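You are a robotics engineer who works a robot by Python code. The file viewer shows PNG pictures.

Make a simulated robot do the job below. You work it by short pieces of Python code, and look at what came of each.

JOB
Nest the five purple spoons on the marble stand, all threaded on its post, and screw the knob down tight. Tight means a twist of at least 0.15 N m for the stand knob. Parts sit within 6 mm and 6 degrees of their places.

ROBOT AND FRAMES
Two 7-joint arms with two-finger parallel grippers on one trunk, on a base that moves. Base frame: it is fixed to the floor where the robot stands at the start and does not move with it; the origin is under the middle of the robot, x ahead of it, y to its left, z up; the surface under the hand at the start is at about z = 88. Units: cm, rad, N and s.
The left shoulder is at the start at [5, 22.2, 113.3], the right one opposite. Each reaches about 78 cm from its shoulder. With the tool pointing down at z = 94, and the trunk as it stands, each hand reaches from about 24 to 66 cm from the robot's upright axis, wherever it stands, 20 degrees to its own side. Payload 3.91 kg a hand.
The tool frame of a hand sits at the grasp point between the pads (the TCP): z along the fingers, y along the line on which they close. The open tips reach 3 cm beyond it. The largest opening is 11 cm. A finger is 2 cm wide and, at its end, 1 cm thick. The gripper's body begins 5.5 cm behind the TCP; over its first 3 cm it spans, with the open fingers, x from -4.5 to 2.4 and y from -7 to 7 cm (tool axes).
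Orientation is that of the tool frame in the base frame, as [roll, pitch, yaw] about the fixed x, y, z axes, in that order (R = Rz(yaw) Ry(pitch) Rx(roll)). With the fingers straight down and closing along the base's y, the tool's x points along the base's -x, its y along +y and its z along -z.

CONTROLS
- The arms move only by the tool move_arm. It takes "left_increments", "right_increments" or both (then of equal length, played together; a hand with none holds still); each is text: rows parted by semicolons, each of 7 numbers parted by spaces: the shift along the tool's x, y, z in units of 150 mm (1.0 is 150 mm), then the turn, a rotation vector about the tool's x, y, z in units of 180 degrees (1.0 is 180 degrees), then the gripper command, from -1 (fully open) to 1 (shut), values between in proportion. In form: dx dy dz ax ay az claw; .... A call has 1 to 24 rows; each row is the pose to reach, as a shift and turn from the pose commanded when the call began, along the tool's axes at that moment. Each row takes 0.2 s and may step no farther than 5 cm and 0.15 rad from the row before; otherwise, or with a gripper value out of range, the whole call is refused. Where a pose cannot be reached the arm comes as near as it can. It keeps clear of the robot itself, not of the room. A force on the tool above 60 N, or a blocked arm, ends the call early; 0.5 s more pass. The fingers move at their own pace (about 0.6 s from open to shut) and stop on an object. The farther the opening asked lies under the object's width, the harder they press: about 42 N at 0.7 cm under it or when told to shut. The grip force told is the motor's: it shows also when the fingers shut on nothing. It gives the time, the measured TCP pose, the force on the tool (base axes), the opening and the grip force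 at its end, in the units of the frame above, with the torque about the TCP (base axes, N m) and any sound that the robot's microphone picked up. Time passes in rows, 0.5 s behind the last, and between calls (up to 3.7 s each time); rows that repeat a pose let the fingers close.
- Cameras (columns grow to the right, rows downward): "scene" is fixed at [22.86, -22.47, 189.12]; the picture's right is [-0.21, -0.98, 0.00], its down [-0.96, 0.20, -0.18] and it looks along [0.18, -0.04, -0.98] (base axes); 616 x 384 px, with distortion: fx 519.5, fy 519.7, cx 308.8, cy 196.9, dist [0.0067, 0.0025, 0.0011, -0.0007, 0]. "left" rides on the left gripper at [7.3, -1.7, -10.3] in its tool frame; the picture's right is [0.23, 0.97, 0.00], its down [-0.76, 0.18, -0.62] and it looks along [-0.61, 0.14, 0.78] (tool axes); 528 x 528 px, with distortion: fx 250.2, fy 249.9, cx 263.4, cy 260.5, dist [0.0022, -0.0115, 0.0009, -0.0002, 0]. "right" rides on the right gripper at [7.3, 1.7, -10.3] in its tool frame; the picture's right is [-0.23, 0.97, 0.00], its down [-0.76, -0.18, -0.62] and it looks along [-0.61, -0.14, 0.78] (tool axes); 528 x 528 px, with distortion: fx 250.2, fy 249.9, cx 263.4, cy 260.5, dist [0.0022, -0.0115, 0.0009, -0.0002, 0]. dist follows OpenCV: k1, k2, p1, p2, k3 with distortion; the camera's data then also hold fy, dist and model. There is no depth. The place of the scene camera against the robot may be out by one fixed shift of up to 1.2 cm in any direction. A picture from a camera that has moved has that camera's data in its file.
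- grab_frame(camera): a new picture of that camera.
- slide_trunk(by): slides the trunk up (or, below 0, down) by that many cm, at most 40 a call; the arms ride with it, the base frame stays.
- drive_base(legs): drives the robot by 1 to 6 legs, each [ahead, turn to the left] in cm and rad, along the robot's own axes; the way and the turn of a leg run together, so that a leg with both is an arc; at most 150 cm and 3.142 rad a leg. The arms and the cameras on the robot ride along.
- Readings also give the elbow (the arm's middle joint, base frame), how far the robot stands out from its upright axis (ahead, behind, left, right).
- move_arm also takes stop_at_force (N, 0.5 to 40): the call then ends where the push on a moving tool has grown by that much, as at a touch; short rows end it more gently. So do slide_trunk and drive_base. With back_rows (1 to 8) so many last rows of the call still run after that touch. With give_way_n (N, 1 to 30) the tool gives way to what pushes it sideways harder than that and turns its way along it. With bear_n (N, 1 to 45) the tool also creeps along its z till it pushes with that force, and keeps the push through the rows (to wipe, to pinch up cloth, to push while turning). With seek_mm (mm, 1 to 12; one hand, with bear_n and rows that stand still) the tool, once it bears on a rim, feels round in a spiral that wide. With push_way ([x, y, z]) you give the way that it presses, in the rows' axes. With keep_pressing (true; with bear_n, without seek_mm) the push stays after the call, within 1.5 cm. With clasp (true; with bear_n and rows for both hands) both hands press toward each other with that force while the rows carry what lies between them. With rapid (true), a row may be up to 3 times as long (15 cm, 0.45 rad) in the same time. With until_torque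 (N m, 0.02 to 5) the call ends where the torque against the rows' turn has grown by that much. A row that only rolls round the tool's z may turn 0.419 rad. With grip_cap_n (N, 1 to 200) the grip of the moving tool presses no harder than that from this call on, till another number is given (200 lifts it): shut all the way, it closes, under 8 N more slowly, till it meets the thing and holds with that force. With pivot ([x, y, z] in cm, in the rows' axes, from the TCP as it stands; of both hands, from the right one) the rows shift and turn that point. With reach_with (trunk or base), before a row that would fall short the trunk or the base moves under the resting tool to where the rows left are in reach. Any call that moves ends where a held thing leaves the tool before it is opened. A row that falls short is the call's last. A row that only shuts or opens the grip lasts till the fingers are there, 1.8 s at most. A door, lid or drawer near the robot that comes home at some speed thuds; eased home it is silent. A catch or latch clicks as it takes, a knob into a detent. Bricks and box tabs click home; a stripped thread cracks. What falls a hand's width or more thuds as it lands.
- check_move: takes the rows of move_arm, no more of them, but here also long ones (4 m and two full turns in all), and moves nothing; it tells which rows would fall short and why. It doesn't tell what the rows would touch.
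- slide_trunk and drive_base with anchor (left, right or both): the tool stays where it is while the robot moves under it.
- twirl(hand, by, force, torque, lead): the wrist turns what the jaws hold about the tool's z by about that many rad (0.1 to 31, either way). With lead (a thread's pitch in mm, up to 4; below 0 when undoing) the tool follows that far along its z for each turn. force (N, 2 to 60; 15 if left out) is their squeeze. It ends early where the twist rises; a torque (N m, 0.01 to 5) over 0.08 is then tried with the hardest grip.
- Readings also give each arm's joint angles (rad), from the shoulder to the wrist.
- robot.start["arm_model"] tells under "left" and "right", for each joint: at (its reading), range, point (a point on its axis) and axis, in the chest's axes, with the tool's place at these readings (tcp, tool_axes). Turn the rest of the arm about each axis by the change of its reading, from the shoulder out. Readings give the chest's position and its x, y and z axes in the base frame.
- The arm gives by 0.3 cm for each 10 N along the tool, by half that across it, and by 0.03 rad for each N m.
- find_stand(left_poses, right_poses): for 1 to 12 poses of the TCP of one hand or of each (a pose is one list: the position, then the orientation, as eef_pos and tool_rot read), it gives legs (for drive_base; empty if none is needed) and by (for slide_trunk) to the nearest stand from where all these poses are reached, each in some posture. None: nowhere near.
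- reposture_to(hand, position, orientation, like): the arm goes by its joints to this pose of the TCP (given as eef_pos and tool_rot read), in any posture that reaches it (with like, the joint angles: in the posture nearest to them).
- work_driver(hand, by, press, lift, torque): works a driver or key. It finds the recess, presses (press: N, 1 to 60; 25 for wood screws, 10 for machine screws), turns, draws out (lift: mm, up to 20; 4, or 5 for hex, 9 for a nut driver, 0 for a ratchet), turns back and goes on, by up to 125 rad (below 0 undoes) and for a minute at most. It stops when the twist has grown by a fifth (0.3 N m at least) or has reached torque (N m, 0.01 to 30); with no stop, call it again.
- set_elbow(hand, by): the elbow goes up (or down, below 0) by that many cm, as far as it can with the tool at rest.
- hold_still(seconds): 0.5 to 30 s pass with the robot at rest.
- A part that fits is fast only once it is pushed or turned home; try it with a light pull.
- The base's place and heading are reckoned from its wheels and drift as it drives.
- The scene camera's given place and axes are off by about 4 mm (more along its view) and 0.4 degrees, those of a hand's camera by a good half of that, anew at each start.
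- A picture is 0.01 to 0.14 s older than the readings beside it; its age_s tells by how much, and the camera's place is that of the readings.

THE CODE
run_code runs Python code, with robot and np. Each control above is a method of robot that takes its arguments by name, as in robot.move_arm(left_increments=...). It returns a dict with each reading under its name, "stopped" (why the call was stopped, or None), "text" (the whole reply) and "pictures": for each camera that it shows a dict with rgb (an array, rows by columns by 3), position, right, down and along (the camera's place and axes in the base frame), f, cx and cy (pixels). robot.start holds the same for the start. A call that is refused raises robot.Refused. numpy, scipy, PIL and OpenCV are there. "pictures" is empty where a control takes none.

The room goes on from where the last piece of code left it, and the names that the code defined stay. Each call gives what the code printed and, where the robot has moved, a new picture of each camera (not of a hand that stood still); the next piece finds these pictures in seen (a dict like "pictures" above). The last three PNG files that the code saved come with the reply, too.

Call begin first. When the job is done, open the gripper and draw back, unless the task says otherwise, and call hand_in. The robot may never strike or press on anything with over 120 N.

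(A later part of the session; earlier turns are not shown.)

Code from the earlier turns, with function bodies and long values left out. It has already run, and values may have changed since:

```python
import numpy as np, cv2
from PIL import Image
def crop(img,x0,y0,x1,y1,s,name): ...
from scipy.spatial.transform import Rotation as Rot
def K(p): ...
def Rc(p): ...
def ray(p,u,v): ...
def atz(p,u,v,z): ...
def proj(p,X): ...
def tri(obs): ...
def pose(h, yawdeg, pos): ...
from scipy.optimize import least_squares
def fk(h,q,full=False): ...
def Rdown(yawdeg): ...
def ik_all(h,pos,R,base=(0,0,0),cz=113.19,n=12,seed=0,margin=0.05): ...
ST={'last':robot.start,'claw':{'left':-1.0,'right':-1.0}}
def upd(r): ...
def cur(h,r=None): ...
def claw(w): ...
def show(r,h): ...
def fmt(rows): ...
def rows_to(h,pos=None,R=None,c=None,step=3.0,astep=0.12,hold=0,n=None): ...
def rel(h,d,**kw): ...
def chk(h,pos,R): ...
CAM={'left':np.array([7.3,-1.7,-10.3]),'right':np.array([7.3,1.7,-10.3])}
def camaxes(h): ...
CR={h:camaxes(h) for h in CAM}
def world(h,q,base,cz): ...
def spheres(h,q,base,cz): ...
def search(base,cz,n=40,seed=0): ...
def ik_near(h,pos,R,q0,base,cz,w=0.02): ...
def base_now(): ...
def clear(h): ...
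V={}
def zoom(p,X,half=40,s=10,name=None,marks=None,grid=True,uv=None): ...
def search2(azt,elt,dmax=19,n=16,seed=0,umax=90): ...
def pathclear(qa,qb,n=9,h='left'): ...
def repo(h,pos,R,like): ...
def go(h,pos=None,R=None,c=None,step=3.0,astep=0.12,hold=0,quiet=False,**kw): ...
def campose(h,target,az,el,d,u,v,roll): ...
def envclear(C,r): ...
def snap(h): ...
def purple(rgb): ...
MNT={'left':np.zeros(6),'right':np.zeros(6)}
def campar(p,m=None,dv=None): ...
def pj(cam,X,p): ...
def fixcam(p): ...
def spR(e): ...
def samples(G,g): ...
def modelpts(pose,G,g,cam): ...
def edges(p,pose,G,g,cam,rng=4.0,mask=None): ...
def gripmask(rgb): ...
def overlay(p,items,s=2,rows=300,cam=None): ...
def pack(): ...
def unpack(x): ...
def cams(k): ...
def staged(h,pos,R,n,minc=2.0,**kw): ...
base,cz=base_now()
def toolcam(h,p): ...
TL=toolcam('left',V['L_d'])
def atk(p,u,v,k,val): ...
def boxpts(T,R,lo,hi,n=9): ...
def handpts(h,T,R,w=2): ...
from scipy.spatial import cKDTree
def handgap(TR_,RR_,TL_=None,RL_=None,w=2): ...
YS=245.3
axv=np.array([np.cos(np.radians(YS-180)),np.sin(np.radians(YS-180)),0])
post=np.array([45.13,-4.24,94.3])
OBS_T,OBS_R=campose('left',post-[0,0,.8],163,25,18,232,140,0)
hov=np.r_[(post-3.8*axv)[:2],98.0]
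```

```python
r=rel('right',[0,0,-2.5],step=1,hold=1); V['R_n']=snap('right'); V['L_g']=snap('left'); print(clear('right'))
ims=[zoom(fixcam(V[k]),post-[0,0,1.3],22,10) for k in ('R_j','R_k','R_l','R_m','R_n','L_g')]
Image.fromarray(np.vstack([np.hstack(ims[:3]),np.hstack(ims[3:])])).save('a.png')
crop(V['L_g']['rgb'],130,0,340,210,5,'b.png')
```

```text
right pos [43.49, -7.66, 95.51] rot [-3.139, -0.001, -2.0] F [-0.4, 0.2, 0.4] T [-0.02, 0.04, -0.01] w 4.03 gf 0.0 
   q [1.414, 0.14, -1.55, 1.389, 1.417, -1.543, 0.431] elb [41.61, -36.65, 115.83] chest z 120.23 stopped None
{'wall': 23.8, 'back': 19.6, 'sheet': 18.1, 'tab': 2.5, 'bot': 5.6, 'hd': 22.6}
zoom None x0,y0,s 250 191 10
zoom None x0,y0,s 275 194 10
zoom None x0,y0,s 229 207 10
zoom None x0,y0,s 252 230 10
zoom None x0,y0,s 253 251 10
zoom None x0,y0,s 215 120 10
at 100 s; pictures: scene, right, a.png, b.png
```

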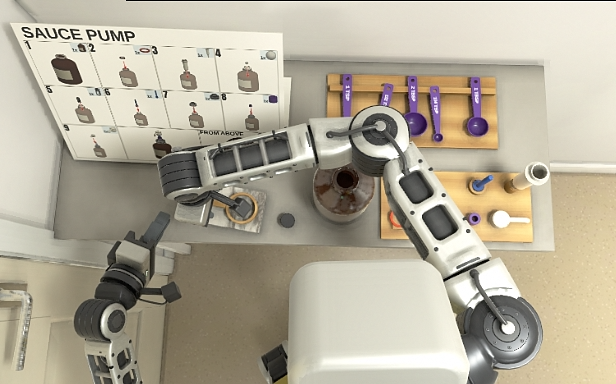

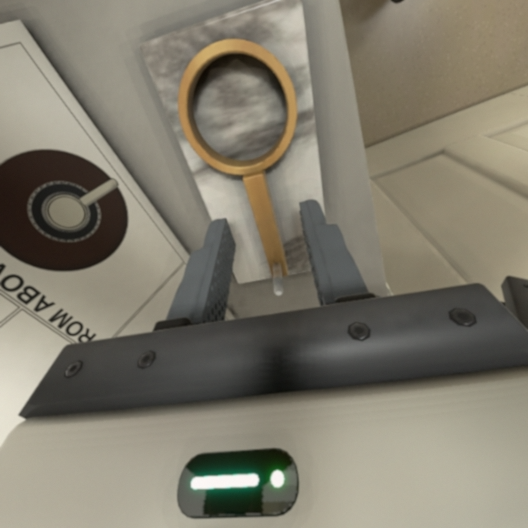

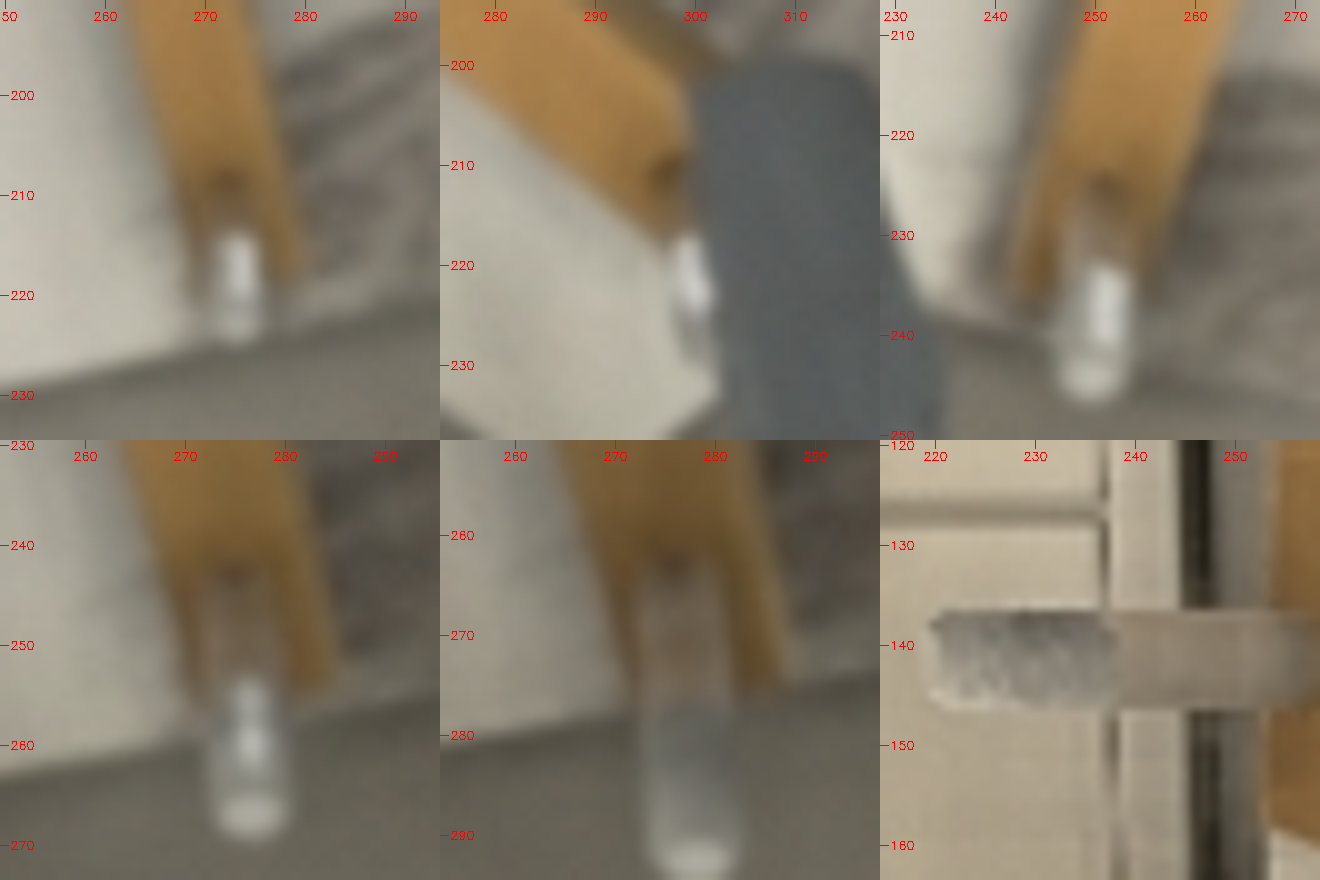

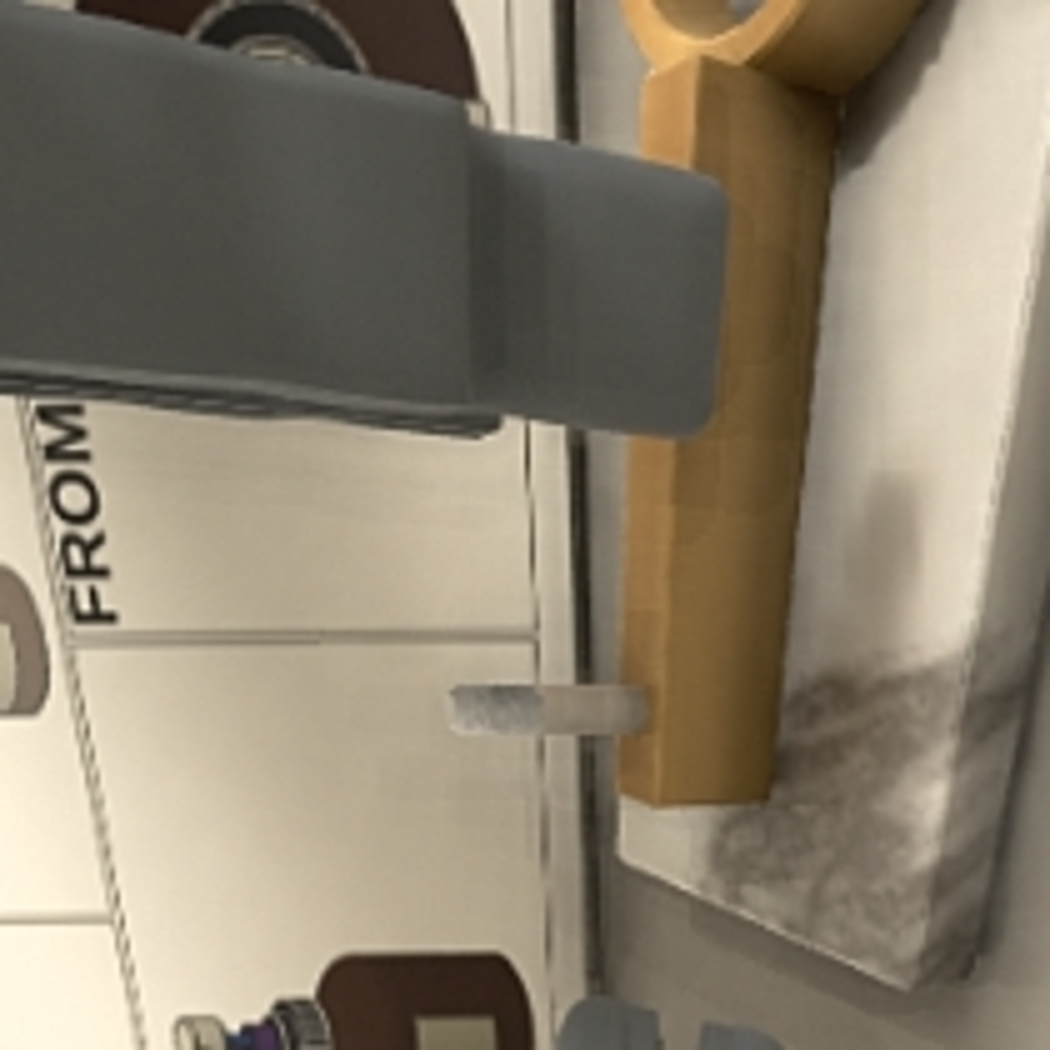

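```python
print('R top',tri([(fixcam(V['R_j']),273.3,223),(fixcam(V['R_l']),249.5,244.5),(fixcam(V['R_m']),276.5,266.9),(fixcam(V['R_n']),278.2,292.6)]))
# stand params: px,py,psi(dir post->ring), ztop, zbar, zring, zslab, Ro,Ri,wb,xe,xa,xb,ws,rp,Lr
SPAR=np.array([45.13,-4.24,np.radians(245.3),94.3,91.55,91.2,89.5,3.0,2.45,.6,1.15,-2.1,13.6,3.9,.3,9.5])
def stand_samples(S,camc):
    px,py,psi,zt,zb,zr,zs,Ro,Ri,wb,xe,xa,xb,ws,rp,Lr=S; Rz=Rot.from_euler('z',psi).as_matrix(); o=np.array([px,py,0]); cl=Rz.T@(camc-o); Pt=[];Tn=[];Ty=[]
    for a in np.linspace(-2.6,2.6,22):
        for rr,ty in((Ro,0),(Ri,1)): Pt.append([Lr+rr*np.cos(a),rr*np.sin(a),zr]);Tn.append([-np.sin(a),np.cos(a),0]);Ty.append(ty)
    for s in(-1,1):
        for x in np.linspace(-.8,6,12): Pt.append([x,s*wb,zb]);Tn.append([1,0,0]);Ty.append(2)
        for x in np.linspace(-1.6,13,20): Pt.append([x,s*ws,zs]);Tn.append([1,0,0]);Ty.append(3)
    for y in np.linspace(-3.4,3.4,10):
        for x in(xa,xb): Pt.append([x,y,zs]);Tn.append([0,1,0]);Ty.append(3)
    for y in(-.42,.42): Pt.append([-xe,y,zb]);Tn.append([0,1,0]);Ty.append(2)
    v=cl[:2]/np.linalg.norm(cl[:2]); n=np.array([-v[1],v[0]])
    for s in(-1,1):
        for dz in np.linspace(.35,2.4,8): Pt.append([*(s*rp*n),zt-dz]);Tn.append([0,0,1]);Ty.append(4)
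    for a in(-.6,-.3,0,.3,.6):
        d=-v*np.cos(a)+n*np.sin(a); Pt.append([*(d*(rp-.08)),zt]);Tn.append([-d[1],d[0],0]);Ty.append(5)
    return np.array(Pt)@Rz.T+o,np.array(Tn,float)@Rz.T,np.array(Ty)
def occl(p,T=None,R=None,w=None,h=None,cam=None):
    m=np.zeros((528,528),np.uint8); cam=cam or campar(p)
    boxes=[([-1.15,w/2-.1,-5.5],[1.15,w/2+1.7,1]),([-1.1,w/2-.1,1],[1.1,w/2+1.1,3.1]),([-1.15,-w/2-1.7,-5.5],[1.15,-w/2+.1,1]),([-1.1,-w/2-1.1,1],[1.1,-w/2+.1,3.1]),([-4.5,-5.8,-8],[2.5,5.8,-5.4])]
    for lo,hi in boxes:
        X=boxpts(T,R,lo,hi,4); X=X[((X-cam[0])@cam[1][:,2])>1.5]
        if len(X)>2:
            Xc=(X-cam[0])@cam[1]; uv=np.clip(Xc[:,:2]/Xc[:,2:]*250+[263.4,260.5],-3000,3000); cv2.fillConvexPoly(m,cv2.convexHull(uv.astype(np.int32)),1)
    return cv2.dilate(m,np.ones((7,7)))>0
def ownmask(p,w):
    h=p['hand']; R=Rc(p)@CR[h].T; T=np.array(p['position'])-R@CAM[h]; m=occl(p,T,R,w); m[325:]=True; return m
def stand_edges(p,S,cam,rng,mask):
    X,Tn,Ty=stand_samples(S,cam[0]); uv=pj(cam,X,p); tt=pj(cam,X+.02*Tn,p)-uv; tt/=np.linalg.norm(tt,axis=1)[:,None]; nn=np.c_[tt[:,1],-tt[:,0]]
    if 'fl' not in p: p['fl']=cv2.GaussianBlur(p['rgb'].astype(np.float32),(0,0),.5)
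    ss=np.arange(-rng-1.5,rng+1.51,.25); out=[]
    for i in range(len(X)):
        if not(5<uv[i,0]<522 and 5<uv[i,1]<522) or mask[int(uv[i,1]),int(uv[i,0])] or (X[i]-cam[0])@cam[1][:,2]<3: continue
        pp=(uv[i]+ss[:,None,None]*nn[i]+np.array([-1,0,1])[None,:,None]*tt[i]*(Ty[i]!=5)).astype(np.float32)
        pr=cv2.remap(p['fl'],pp[...,0],pp[...,1],cv2.INTER_CUBIC).mean(1); d=np.linalg.norm(pr[4:]-pr[:-4],axis=1); sc=ss[2:-2]; ok=np.abs(sc)<=rng; j=np.argmax(np.where(ok,d,-9))
        if d[j]<9 or not ok[j-1] or not ok[j+1]: continue
        a,b=max(j-4,0),j+5; wv=np.maximum(d[a:b]-.6*d[j],0); out.append((i,uv[i]+(wv*sc[a:b]).sum()/wv.sum()*nn[i],nn[i]))
    return np.array([o[0] for o in out],int),np.array([o[1] for o in out]).reshape(-1,2),np.array([o[2] for o in out]).reshape(-1,2)
SV={'L_a':11,'L_b':11,'L_c':.4,'L_d':.4,'L_e':.4,'R_j':4,'R_k':4,'R_l':4,'R_m':4,'R_n':4}
MK={k:ownmask(V[k],w) for k,w in SV.items()}
def sov(k,S,cam,box=(130,0,400,300),s=2.5):
    p=V[k] if isinstance(k,str) else k; x0,y0,x1,y1=box; im=cv2.resize(p['rgb'][y0:y1,x0:x1],None,fx=s,fy=s,interpolation=cv2.INTER_CUBIC)
    for a,b in pj(cam,stand_samples(S,cam[0])[0],p):
        if abs(a)<2000 and abs(b)<2000: cv2.circle(im,(int((a-x0+.5)*s),int((b-y0+.5)*s)),1,(255,0,0),-1)
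    return im
Image.fromarray(np.vstack([np.hstack([sov(k,SPAR,campar(V[k])) for k in ks]) for ks in (('L_b','L_e'),('R_m','R_l'))])).save('a.png')
```

```text
R top (array([45.303, -3.777, 94.351]), [0.096, 0.158, 0.091, 0.027])
at 100 s; pictures: a.png
```

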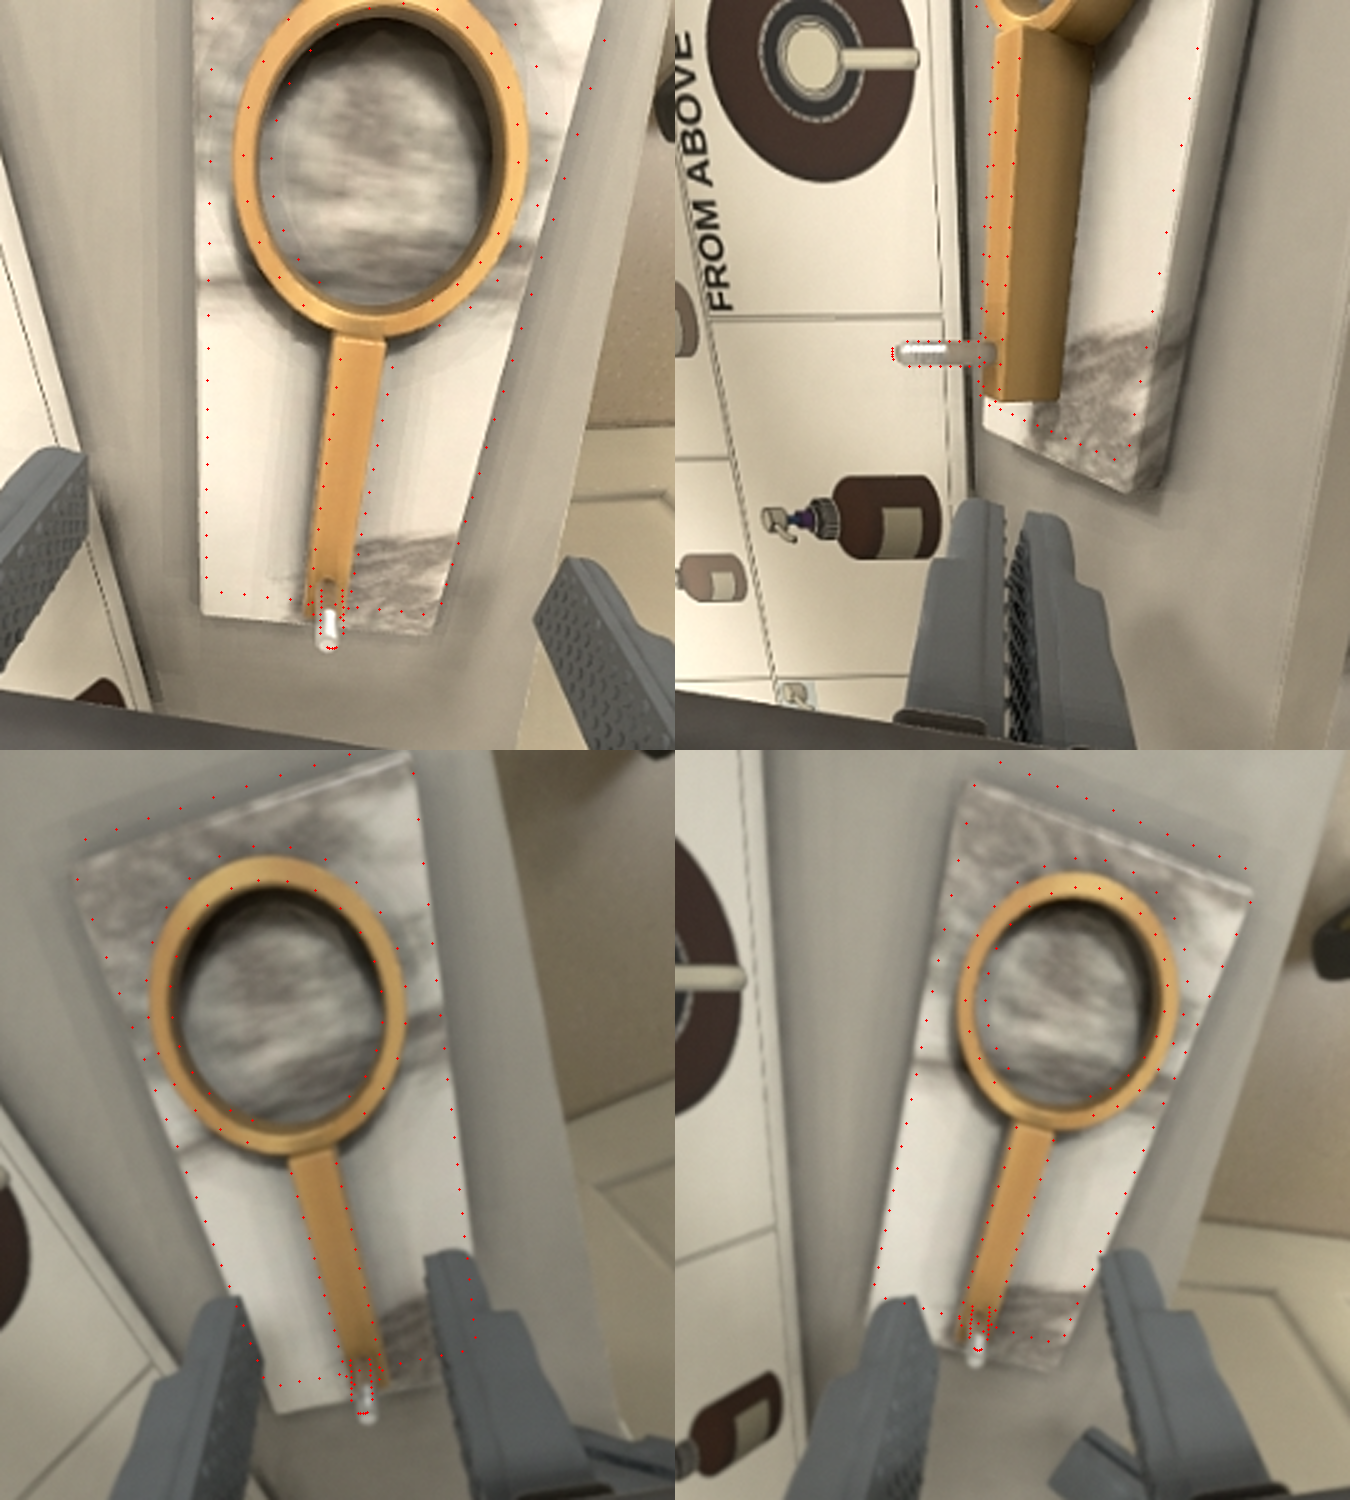

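```python
PK={'top':{'L_a':(259.8,218.8),'L_b':(260.4,257.8),'L_c':(269,103.9),'L_d':(223.4,161.2),'L_e':(219,140.8),'R_j':(273.3,223),'R_l':(249.5,244.5),'R_m':(276.5,266.9),'R_n':(278.2,292.6)},
'A':{'L_a':(252.5,235.7),'L_b':(210.3,245),'R_m':(239.5,264.7),'L_e':(253.1,170.3),'L_c':(277.3,128),'L_d':(253.3,190.5)},
'B':{'L_a':(310,193),'L_b':(303.7,253.4),'L_e':(310.3,196.7),'R_l':(283.5,246.7)},
'C':{'L_a':(117.5,116),'R_m':(158.5,44),'R_l':(246.7,12)},'D':{'L_a':(171,32),'R_m':(293.5,0),'R_l':(360.7,55.5)},
'E':{'L_a':(272.5,209.5),'L_b':(266.8,247.6),'L_c':(295.7,119.2),'L_d':(263.8,179.7),'R_m':(285.3,254.3),'R_n':(287.3,274.8)}}
def keypts(S):
    px,py,psi,zt,zb,zr,zs,Ro,Ri,wb,xe,xa,xb,ws,rp,Lr=S; Rz=Rot.from_euler('z',psi).as_matrix(); o=np.array([px,py,0])
    return {k:Rz@np.array(v)+o for k,v in dict(top=(0,0,zt),A=(xa,ws,zs),B=(xa,-ws,zs),C=(xb,ws,zs),D=(xb,-ws,zs),E=(-xe,-wb,zb)).items()}
KS=list(SV); S0_=SPAR.copy(); mR0=MNT['right'].copy(); OFFL=np.zeros(3); DS={k:np.zeros(6) for k in KS}
def spack(): return np.r_[SPAR,MNT['left'],MNT['right'],OFFL,np.concatenate([DS[k] for k in KS])]
def scam(k,x):
    i=KS.index(k); dv=x[31+6*i:37+6*i].copy()
    if k[0]=='L': dv[:3]+=x[28:31]
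    return campar(V[k],x[16:22] if k[0]=='L' else x[22:28],dv)
def sres(x,E=None,sp=.6):
    S=x[:16]; kp=keypts(S); out=[(S-S0_)/1.0,x[16:22]/np.r_[[.15]*3,[.003]*3],(x[22:28]-mR0)/np.r_[[.08]*3,[.002]*3],x[28:31]/.3,(x[31:].reshape(-1,6)/np.r_[[.07]*3,[.002]*3]).ravel(),[(S[15]-9.5)/.05]]
    for k in KS:
        cam=scam(k,x)
        for n in PK:
            if k in PK[n]: out.append((pj(cam,kp[n],V[k])[0]-PK[n][k])/(sp if n!='top' else .3))
        if E:
            i,uv,nn=E[k]; out.append(((pj(cam,stand_samples(S,cam[0])[0][i],V[k])-uv)*nn).sum(1)/.4)
    return np.concatenate(out)
s=least_squares(sres,spack(),loss='soft_l1',x_scale='jac',max_nfev=15); x=s.x; print(x[:16],x[28:31],s.cost)
x[7]=2.85;x[8]=2.35
for rg in (4,2.5,1.5,1.2):
    E={k:stand_edges(V[k],x[:16],scam(k,x),rg,MK[k]) for k in KS}
    s=least_squares(sres,x,args=(E,1.5),loss='cauchy',x_scale='jac',max_nfev=8); x=s.x; print(rg,len(s.fun),np.median(abs(s.fun))*.4)
XS=x; print(dict(zip('px py psi zt zb zr zs Ro Ri wb xe xa xb ws rp Lr'.split(),np.round(x[:16],3).tolist()))); print('mL',x[16:19],np.degrees(x[19:22]),'mR',x[22:25],np.degrees(x[25:28]),'offL',x[28:31])
for i,k in enumerate(KS): print(k,x[31+6*i:34+6*i],np.degrees(x[34+6*i:37+6*i]))
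Image.fromarray(np.vstack([np.hstack([sov(k,x[:16],scam(k,x)) for k in ks]) for ks in (('L_b','L_e'),('R_m','R_n'))])).save('a.png')
```

```text
[45.161 -4.041  4.294 94.468 91.671 91.2   89.605  3.     2.45   0.594  1.157 -2.922 13.528  3.934  0.3    9.5  ] [-0.053  0.093  0.179] 36.324568024335264
4 1195 0.20377859021372835
2.5 1257 0.1599140453244437
1.5 1225 0.1439180228147369
1.2 1202 0.1297317027505028
{'px': 45.197, 'py': -4.105, 'psi': 4.294, 'zt': 94.627, 'zb': 91.847, 'zr': 91.183, 'zs': 89.697, 'Ro': 2.987, 'Ri': 2.549, 'wb': 0.591, 'xe': 1.185, 'xa': -3.01, 'xb': 13.491, 'ws': 3.991, 'rp': 0.295, 'Lr': 9.496}
mL [-0.14   0.018 -0.02 ] [-0.076  0.269  0.234] mR [-0.037 -0.125 -0.02 ] [ 0.368 -0.094 -0.08 ] offL [ 0.029 -0.066  0.443]
L_a [ 0.013 -0.008  0.02 ] [0.019 0.028 0.001]
L_b [-0.089 -0.017 -0.177] [ 0.005 -0.011  0.009]
L_c [-0.051 -0.036  0.067] [0.014 0.089 0.425]
L_d [ 0.027  0.144 -0.077] [-0.032 -0.319  0.003]
L_e [0.1   0.024 0.013] [-0.04  -0.    -0.005]
R_j [-0.063  0.059  0.001] [-0.003  0.03  -0.112]
R_k [-0.005 -0.047  0.003] [-0.009 -0.008  0.081]
R_l [-0.126 -0.064 -0.145] [ 0.093  0.004 -0.032]
R_m [0.052 0.014 0.049] [-0.037 -0.057  0.022]
R_n [ 0.088  0.024 -0.023] [ 0.036 -0.024 -0.006]
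at 100 s; pictures: a.png
```

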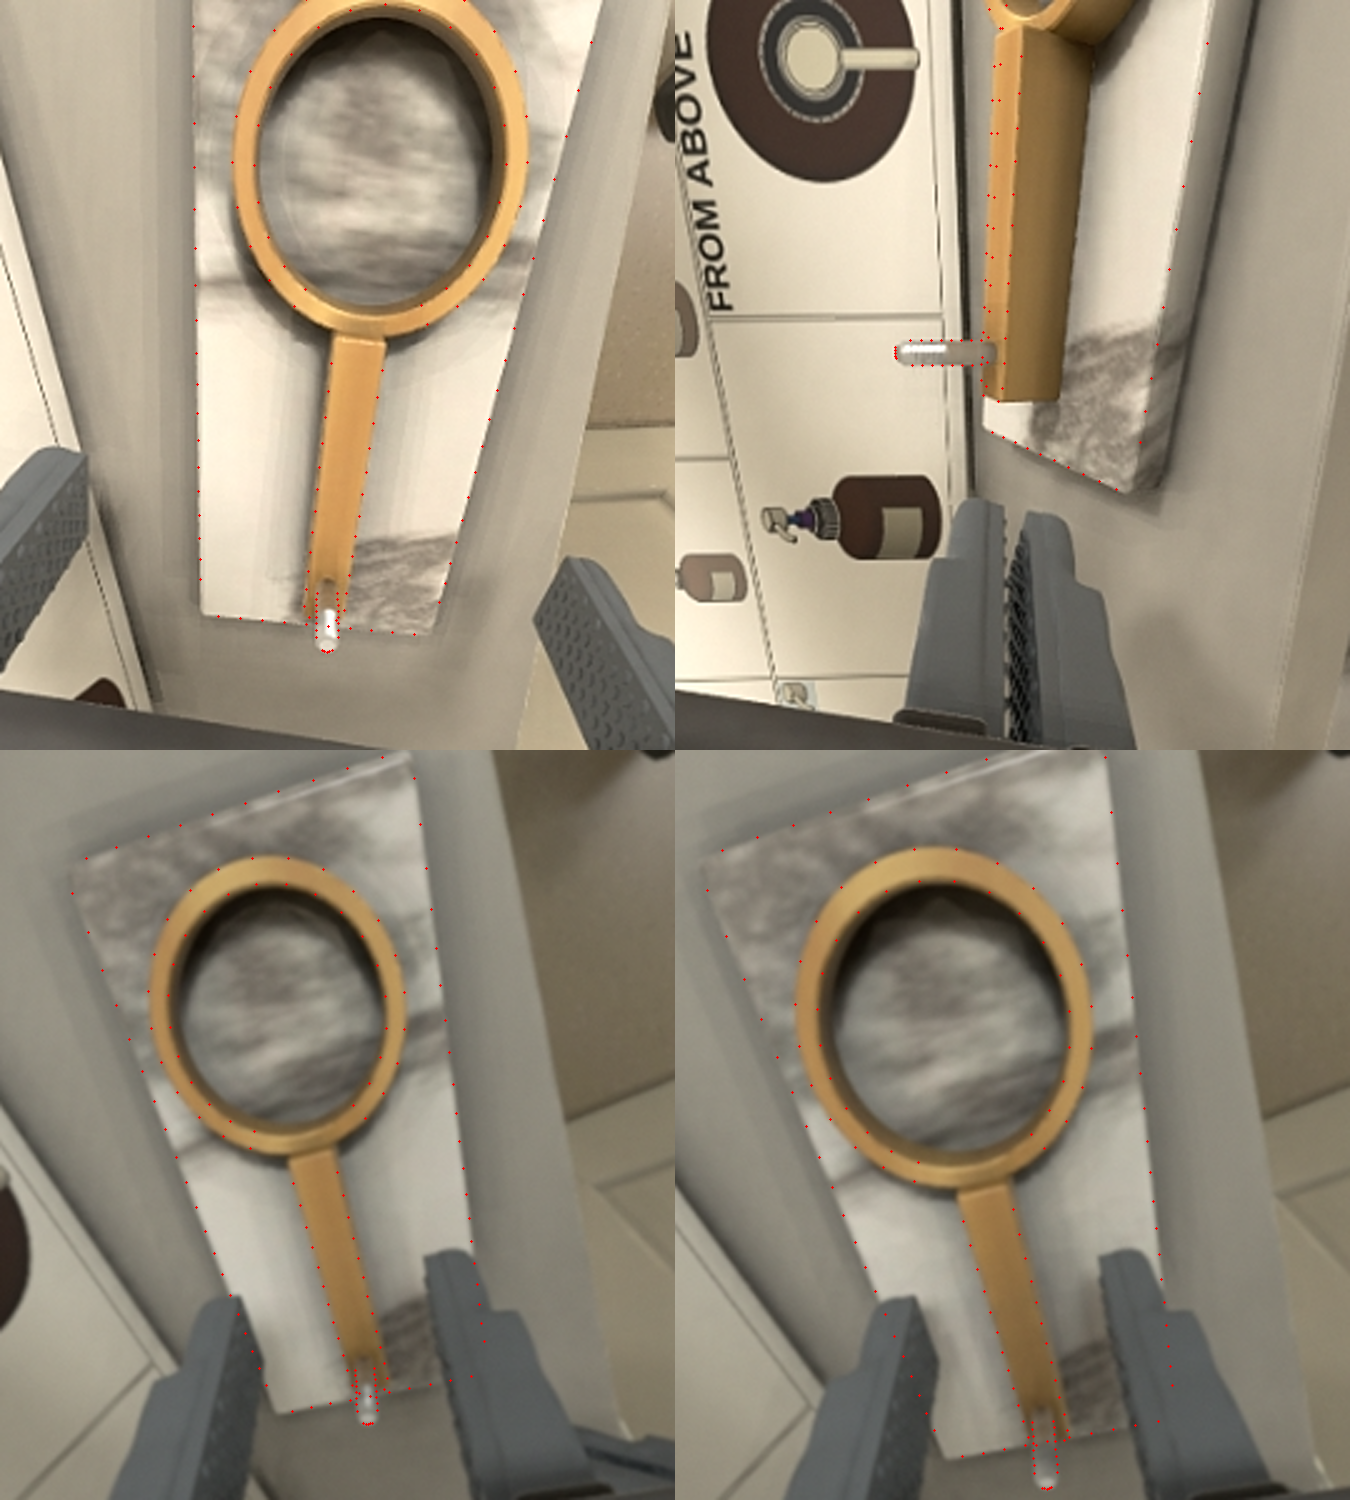

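```python
SPAR=XS[:16].copy(); MNT['left']=XS[16:22].copy(); MNT['right']=XS[22:28].copy(); OFFL=XS[28:31].copy()
post=np.array([SPAR[0],SPAR[1],SPAR[3]]); YS=np.degrees(SPAR[2]); RS=Rot.from_euler('z',SPAR[2]).as_matrix(); print(post,YS)
def register(p,mask,dv0=None,rngs=(4,2.5,1.5,1.2),skip=(),sp=.12,sr=.002):
    off=OFFL if p['hand']=='left' else np.zeros(3); dv=np.zeros(6) if dv0 is None else dv0.copy()
    cm=lambda d:campar(p,dv=d+np.r_[off,0,0,0])
    for rg in rngs:
        i,uv,nn=stand_edges(p,SPAR,cm(dv),rg,mask); Ty=stand_samples(SPAR,cm(dv)[0])[2][i]; k=~np.isin(Ty,skip); i,uv,nn=i[k],uv[k],nn[k]
        def res(d):
            c=cm(d); return np.r_[((pj(c,stand_samples(SPAR,c[0])[0][i],p)-uv)*nn).sum(1)/.4,d/np.r_[[sp]*3,[sr]*3]]
        s=least_squares(res,dv,loss='cauchy',x_scale='jac'); dv=s.x
    return cm(dv),dv,len(i),np.median(abs(s.fun))*.4
def toolpose(cam,h):
    R=cam[1]@Rot.from_rotvec(MNT[h][3:]).as_matrix().T@CR[h].T; return cam[0]-R@(CAM[h]+MNT[h][:3]),R
ims=[]
for kr,kl in (('R_m','L_f'),('R_n','L_g')):
    cR=scam(kr,XS); T,R=toolpose(cR,'right'); p=V[kl]
    m=ownmask(p,.4)|occl(p,T,R,4.0,cam=campar(p,dv=np.r_[OFFL,0,0,0])); cL,dv,n,md=register(p,m); print(T,V[kr]['T'],dv,n,md)
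    im=cv2.resize(p['rgb'][0:130,190:300],None,fx=6,fy=6,interpolation=cv2.INTER_CUBIC)
    for y,col in((2.0,(255,0,0)),(3.0,(0,255,0)),(-2.0,(0,0,255))):
        q=pj(cL,np.array([[-1,y,1],[-1,y,3],[1,y,3],[1,y,1]])@R.T+T,p); cv2.polylines(im,[((q-[190,0]+.5)*6).astype(np.int32)],False,col,1)
    ims.append(im)
Image.fromarray(np.hstack(ims)).save('a.png')
```

```text
[45.197 -4.105 94.627] 246.05416134954336
[43.488 -7.65  97.885] [43.53 -7.6  97.93] [ 0.277 -0.046  0.407 -0.001  0.021  0.011] 69 0.14891500107650688
[43.492 -7.677 95.377] [43.49 -7.66 95.51] [0.154 0.01  0.906 0.001 0.036 0.014] 58 0.21557674594293508
at 100 s; pictures: a.png
```

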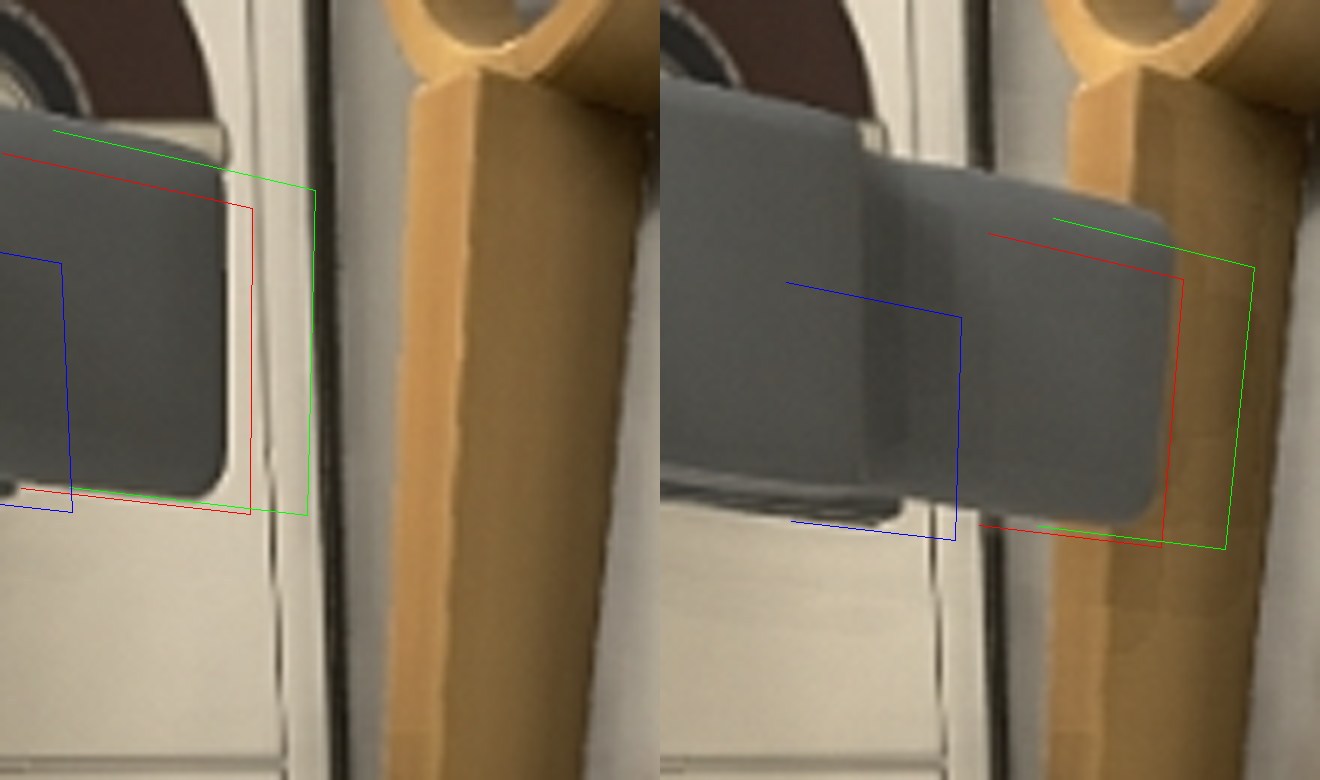

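```python
_se=stand_edges
def hidden(S,camc,X,Ty,ztop=None,wb=None):
    px,py,psi,zt,zb,zr,zs,Ro,Ri,wb0,xe=S[:11]; Rz=Rot.from_euler('z',psi).as_matrix(); o=np.array([px,py,0]); c=Rz.T@(camc-o); Y=(X-o)@Rz; hid=np.zeros(len(X),bool); ztop=ztop or zb; wb=wb or wb0
    for t in np.linspace(.01,.6,90):
        Q=Y+(c-Y)*t; m=.45*(Ty==3)
        hid|=(Ty==3)&(Q[:,0]>-xe-.3)&(Q[:,0]<6.8)&(abs(Q[:,1])<wb+.3)&(Q[:,2]<ztop+.4)
        hid|=(Ty==3)&(np.hypot(Q[:,0]-9.5,Q[:,1])<Ro+.2)&(Q[:,2]<zr+.3)
        hid|=(Ty<4)&(np.hypot(Q[:,0],Q[:,1])<.45)&(Q[:,2]<zt+.2)
    return hid
def stand_edges(p,S,cam,rng,mask):
    i,uv,nn=_se(p,S,cam,rng,mask); X,_,Ty=stand_samples(S,cam[0]); k=~hidden(S,cam[0],X,Ty)[i]; return i[k],uv[k],nn[k]
x=XS.copy()
for rg in (2,1.5,1.2):
    E={k:stand_edges(V[k],x[:16],scam(k,x),rg,MK[k]) for k in KS}
    s=least_squares(sres,x,args=(E,1.5),loss='cauchy',x_scale='jac',max_nfev=10); x=s.x; print(rg,len(s.fun),np.median(abs(s.fun))*.4)
XS=x; print(dict(zip('px py psi zt zb zr zs Ro Ri wb xe xa xb ws rp Lr'.split(),np.round(x[:16],3).tolist()))); print('mL',x[16:19],np.degrees(x[19:22]),'mR',x[22:25],np.degrees(x[25:28]),'offL',x[28:31])
for i,k in enumerate(KS): print(k,x[31+6*i:34+6*i],np.degrees(x[34+6*i:37+6*i]))
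SPAR=XS[:16].copy(); MNT['left']=XS[16:22].copy(); MNT['right']=XS[22:28].copy(); OFFL=XS[28:31].copy()
post=np.array([SPAR[0],SPAR[1],SPAR[3]]); YS=np.degrees(SPAR[2]); RS=Rot.from_euler('z',SPAR[2]).as_matrix()
CLe=scam('L_e',XS)
def hp(rgb,s=3):
    g=np.log(rgb.astype(np.float32).mean(2)+10); return cv2.GaussianBlur(g,(0,0),.8)-cv2.GaussianBlur(g,(0,0),s)
def shift_in(a,b,box):
    x0,y0,x1,y1=box; A=hp(a)[y0:y1,x0:x1]; B=hp(b); m=cv2.matchTemplate(B[y0-12:y1+12,x0-12:x1+12],A,cv2.TM_CCOEFF_NORMED); j,i=np.unravel_index(m.argmax(),m.shape)
    W=np.array([[1,0,x0+i-12],[0,1,y0+j-12]],np.float32); cc,W=cv2.findTransformECC(A,B,W,cv2.MOTION_TRANSLATION,(3,50,1e-5),None,1); return W[:,2]-[x0,y0],cc
def leftcam(p,box=(268,128,322,202)):
    d,cc=shift_in(V['L_e']['rgb'],p['rgb'],box); z=(np.array([*post[:2],90])-CLe[0])@CLe[1][:,2]
    return (CLe[0]-CLe[1][:,:2]@d*z/250,CLe[1]),d,cc
ims=[]
for kr,kl in (('R_m','L_f'),('R_n','L_g')):
    T,R=toolpose(scam(kr,XS),'right'); p=V[kl]; cL,d,cc=leftcam(p); print(T,V[kr]['T'],d,cc,shift_in(V['L_e']['rgb'],p['rgb'],(160,185,222,228)))
    im=cv2.resize(p['rgb'][0:130,190:300],None,fx=6,fy=6,interpolation=cv2.INTER_CUBIC)
    for y,col in((2.0,(255,0,0)),(3.0,(0,255,0)),(-2.0,(0,0,255))):
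        q=pj(cL,np.array([[-1,y,1],[-1,y,3],[1,y,3],[1,y,1]])@R.T+T,p); cv2.polylines(im,[((q-[190,0]+.5)*6).astype(np.int32)],False,col,1)
    ims.append(im)
Image.fromarray(np.hstack(ims)).save('a.png')
```

```text
2 1204 0.13851110345849302
1.5 1190 0.13854964008201578
1.2 1173 0.13009636953722503
{'px': 45.221, 'py': -4.079, 'psi': 4.295, 'zt': 94.633, 'zb': 91.855, 'zr': 91.193, 'zs': 89.718, 'Ro': 2.986, 'Ri': 2.548, 'wb': 0.59, 'xe': 1.179, 'xa': -3.0, 'xb': 13.49, 'ws': 3.989, 'rp': 0.296, 'Lr': 9.499}
mL [-0.133 -0.01  -0.001] [-0.115  0.34   0.275] mR [-0.036 -0.122 -0.02 ] [ 0.286 -0.065 -0.092] offL [ 0.062 -0.04   0.463]
L_a [ 0.003 -0.013  0.022] [ 0.023  0.01  -0.027]
L_b [-0.105 -0.019 -0.17 ] [-0.    -0.026 -0.01 ]
L_c [-0.08  -0.028  0.026] [0.021 0.041 0.324]
L_d [ 0.065  0.125 -0.014] [-0.058 -0.01   0.049]
L_e [0.101 0.025 0.003] [-0.035  0.02  -0.008]
R_j [-0.047  0.05   0.   ] [ 0.002  0.025 -0.099]
R_k [-0.005 -0.041  0.002] [-0.009 -0.01   0.063]
R_l [-0.095 -0.062 -0.139] [ 0.109  0.    -0.032]
R_m [0.071 0.01  0.052] [-0.041 -0.05   0.014]
R_n [ 0.11   0.028 -0.02 ] [ 0.047 -0.021 -0.003]
[43.506 -7.652 97.888] [43.53 -7.6  97.93] [0.339 0.73 ] 0.9564525102015086 (array([0.36 , 0.468]), 0.988667203506985)
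[43.513 -7.675 95.378] [43.49 -7.66 95.51] [0.319 0.686] 0.9319634709736881 (array([0.306, 0.403]), 0.990399691159896)
at 100 s; pictures: a.png
```

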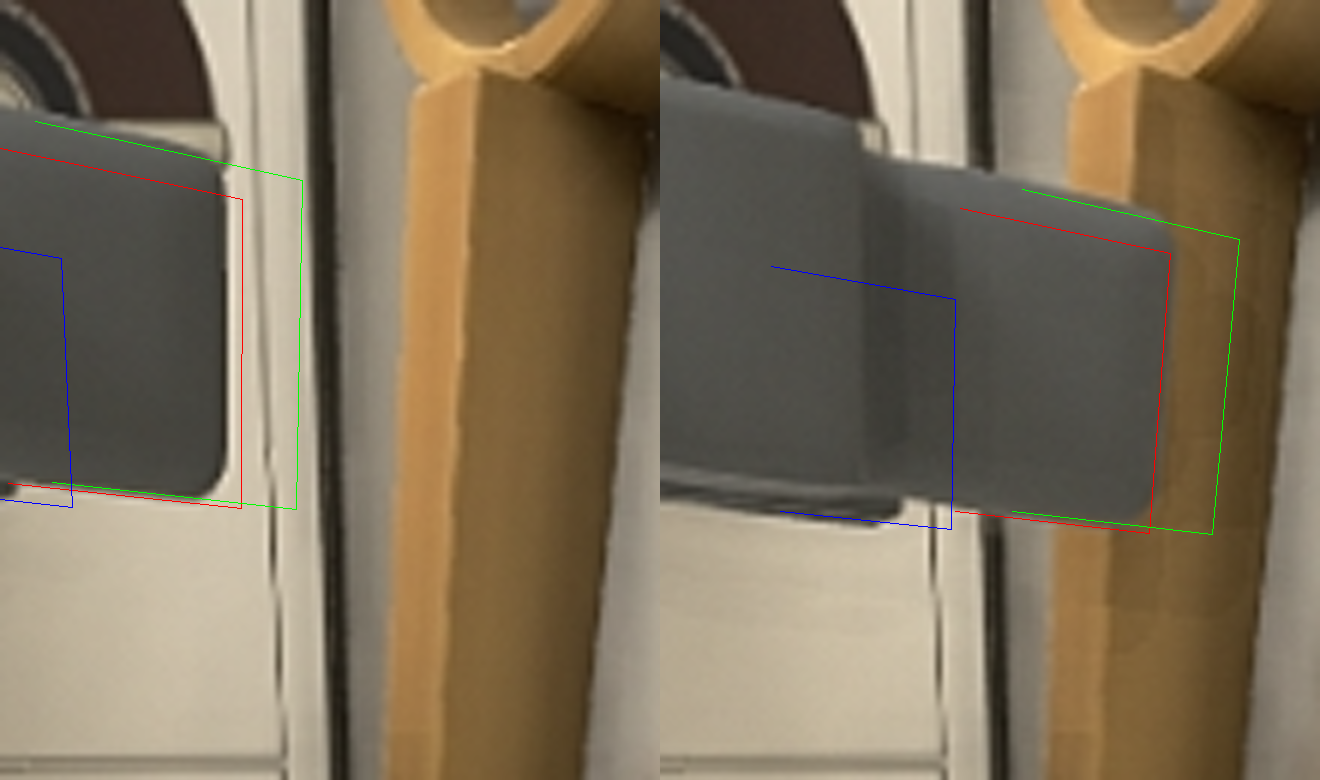

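```python
TR=toolcam('right',V['R_j'])
ims=[]
for k,w,cs in (('R_a',11.0,[(170,240),(372,200)]),('R_m',4.03,[(225,232),(308,212)])):
    for c,sg in zip(cs,(-1,1)):
        p=dict(TR); p['rgb']=V[k]['rgb']
        ims.append(zoom(p,None,30,10,uv=c,marks=[(np.array([[x,sg*w/2,3.0] for x in np.linspace(-1,1,21)]),(255,0,0)),(np.array([[x,sg*w/2,2.55] for x in np.linspace(-1,1,21)]+[[s,sg*w/2,z] for s in(-1,1) for z in np.linspace(0,2.5,21)]),(0,255,0))]))
Image.fromarray(np.vstack([np.hstack(ims[:2]),np.hstack(ims[2:])])).save('a.png')
```

```text
zoom None x0,y0,s 140 210 10
zoom None x0,y0,s 342 170 10
zoom None x0,y0,s 195 202 10
zoom None x0,y0,s 278 182 10
at 100 s; pictures: a.png
```

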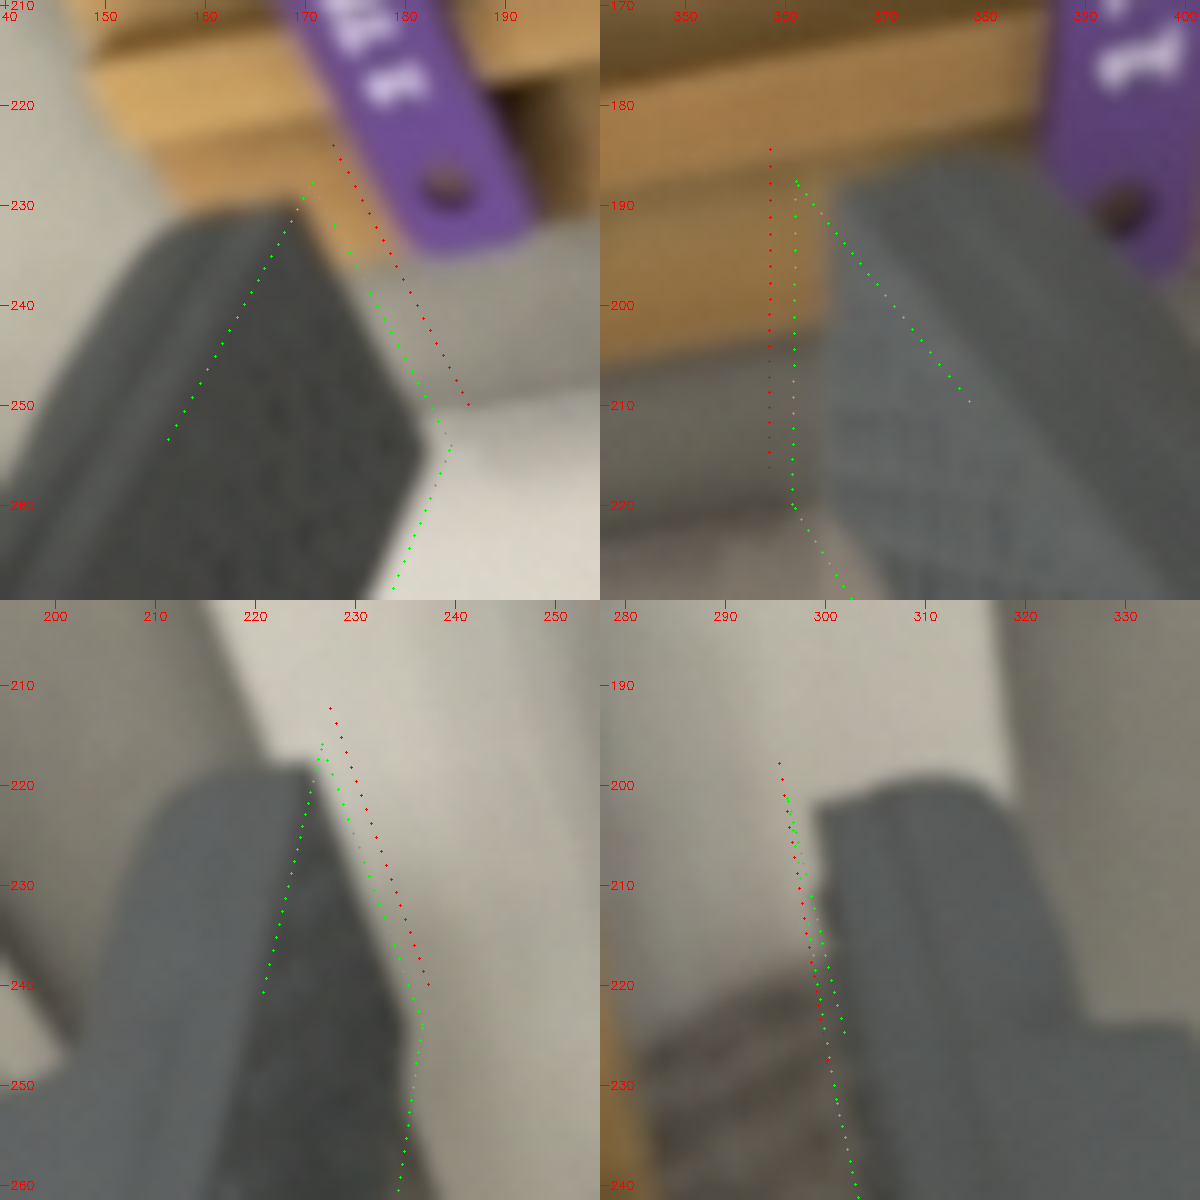

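```python
r=rel('right',[0,0,0.3],c=claw(0.2),hold=3)
r=go('right',cur('right')[0]+[0,0,-1.8],step=0.1,stop_at_force=2.0); V['L_t']=snap('left'); V['R_t']=snap('right')
print('tip length',cur('right')[0][2]-SPAR[4])
crop(V['L_t']['rgb'],190,0,330,200,5,'a.png')
r=rel('right',[0,0,6],step=2); print(clear('right'))
```

```text
right pos [43.48, -7.65, 95.88] rot [-3.139, -0.001, -2.0] F [0.8, 0.4, 0.8] T [-0.01, 0.01, -0.01] w 0.01 gf 30.8 
   q [1.419, 0.141, -1.559, 1.391, 1.422, -1.536, 0.431] elb [41.65, -36.3, 116.34] chest z 120.74 stopped None
right pos [43.39, -7.71, 94.46] rot [-3.139, -0.001, -2.0] F [0.2, -0.4, 0.5] T [-0.03, -0.01, -0.02] w 0.01 gf 31.0 
   q [1.393, 0.136, -1.571, 1.379, 1.401, -1.515, 0.428] elb [41.46, -36.13, 115.49] chest z 120.74 stopped stopped in row 17 (right hand): the force on the tool changed by as much as was asked; the commanded pose now lies on the row's line, as far along as the tool got
   >> ["stopped in row 17 (right hand): the force on the tool changed by as much as was asked; the commanded pose now lies on the row's line, as far along as the tool got"]
tip length 2.605410226234227
right pos [43.53, -7.67, 100.47] rot [-3.139, 0.001, -2.0] F [-1.2, 0.0, 0.3] T [-0.03, 0.02, 0.0] w 0.01 gf 31.2 
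   q [1.482, 0.143, -1.492, 1.41, 1.471, -1.621, 0.442] elb [41.76, -36.22, 118.36] chest z 120.74 stopped None
{'wall': 23.7, 'back': 19.2, 'sheet': 11.4, 'tab': 7.5, 'bot': 8.3, 'hd': 23.3}
at 106 s; pictures: scene, right, a.png
```

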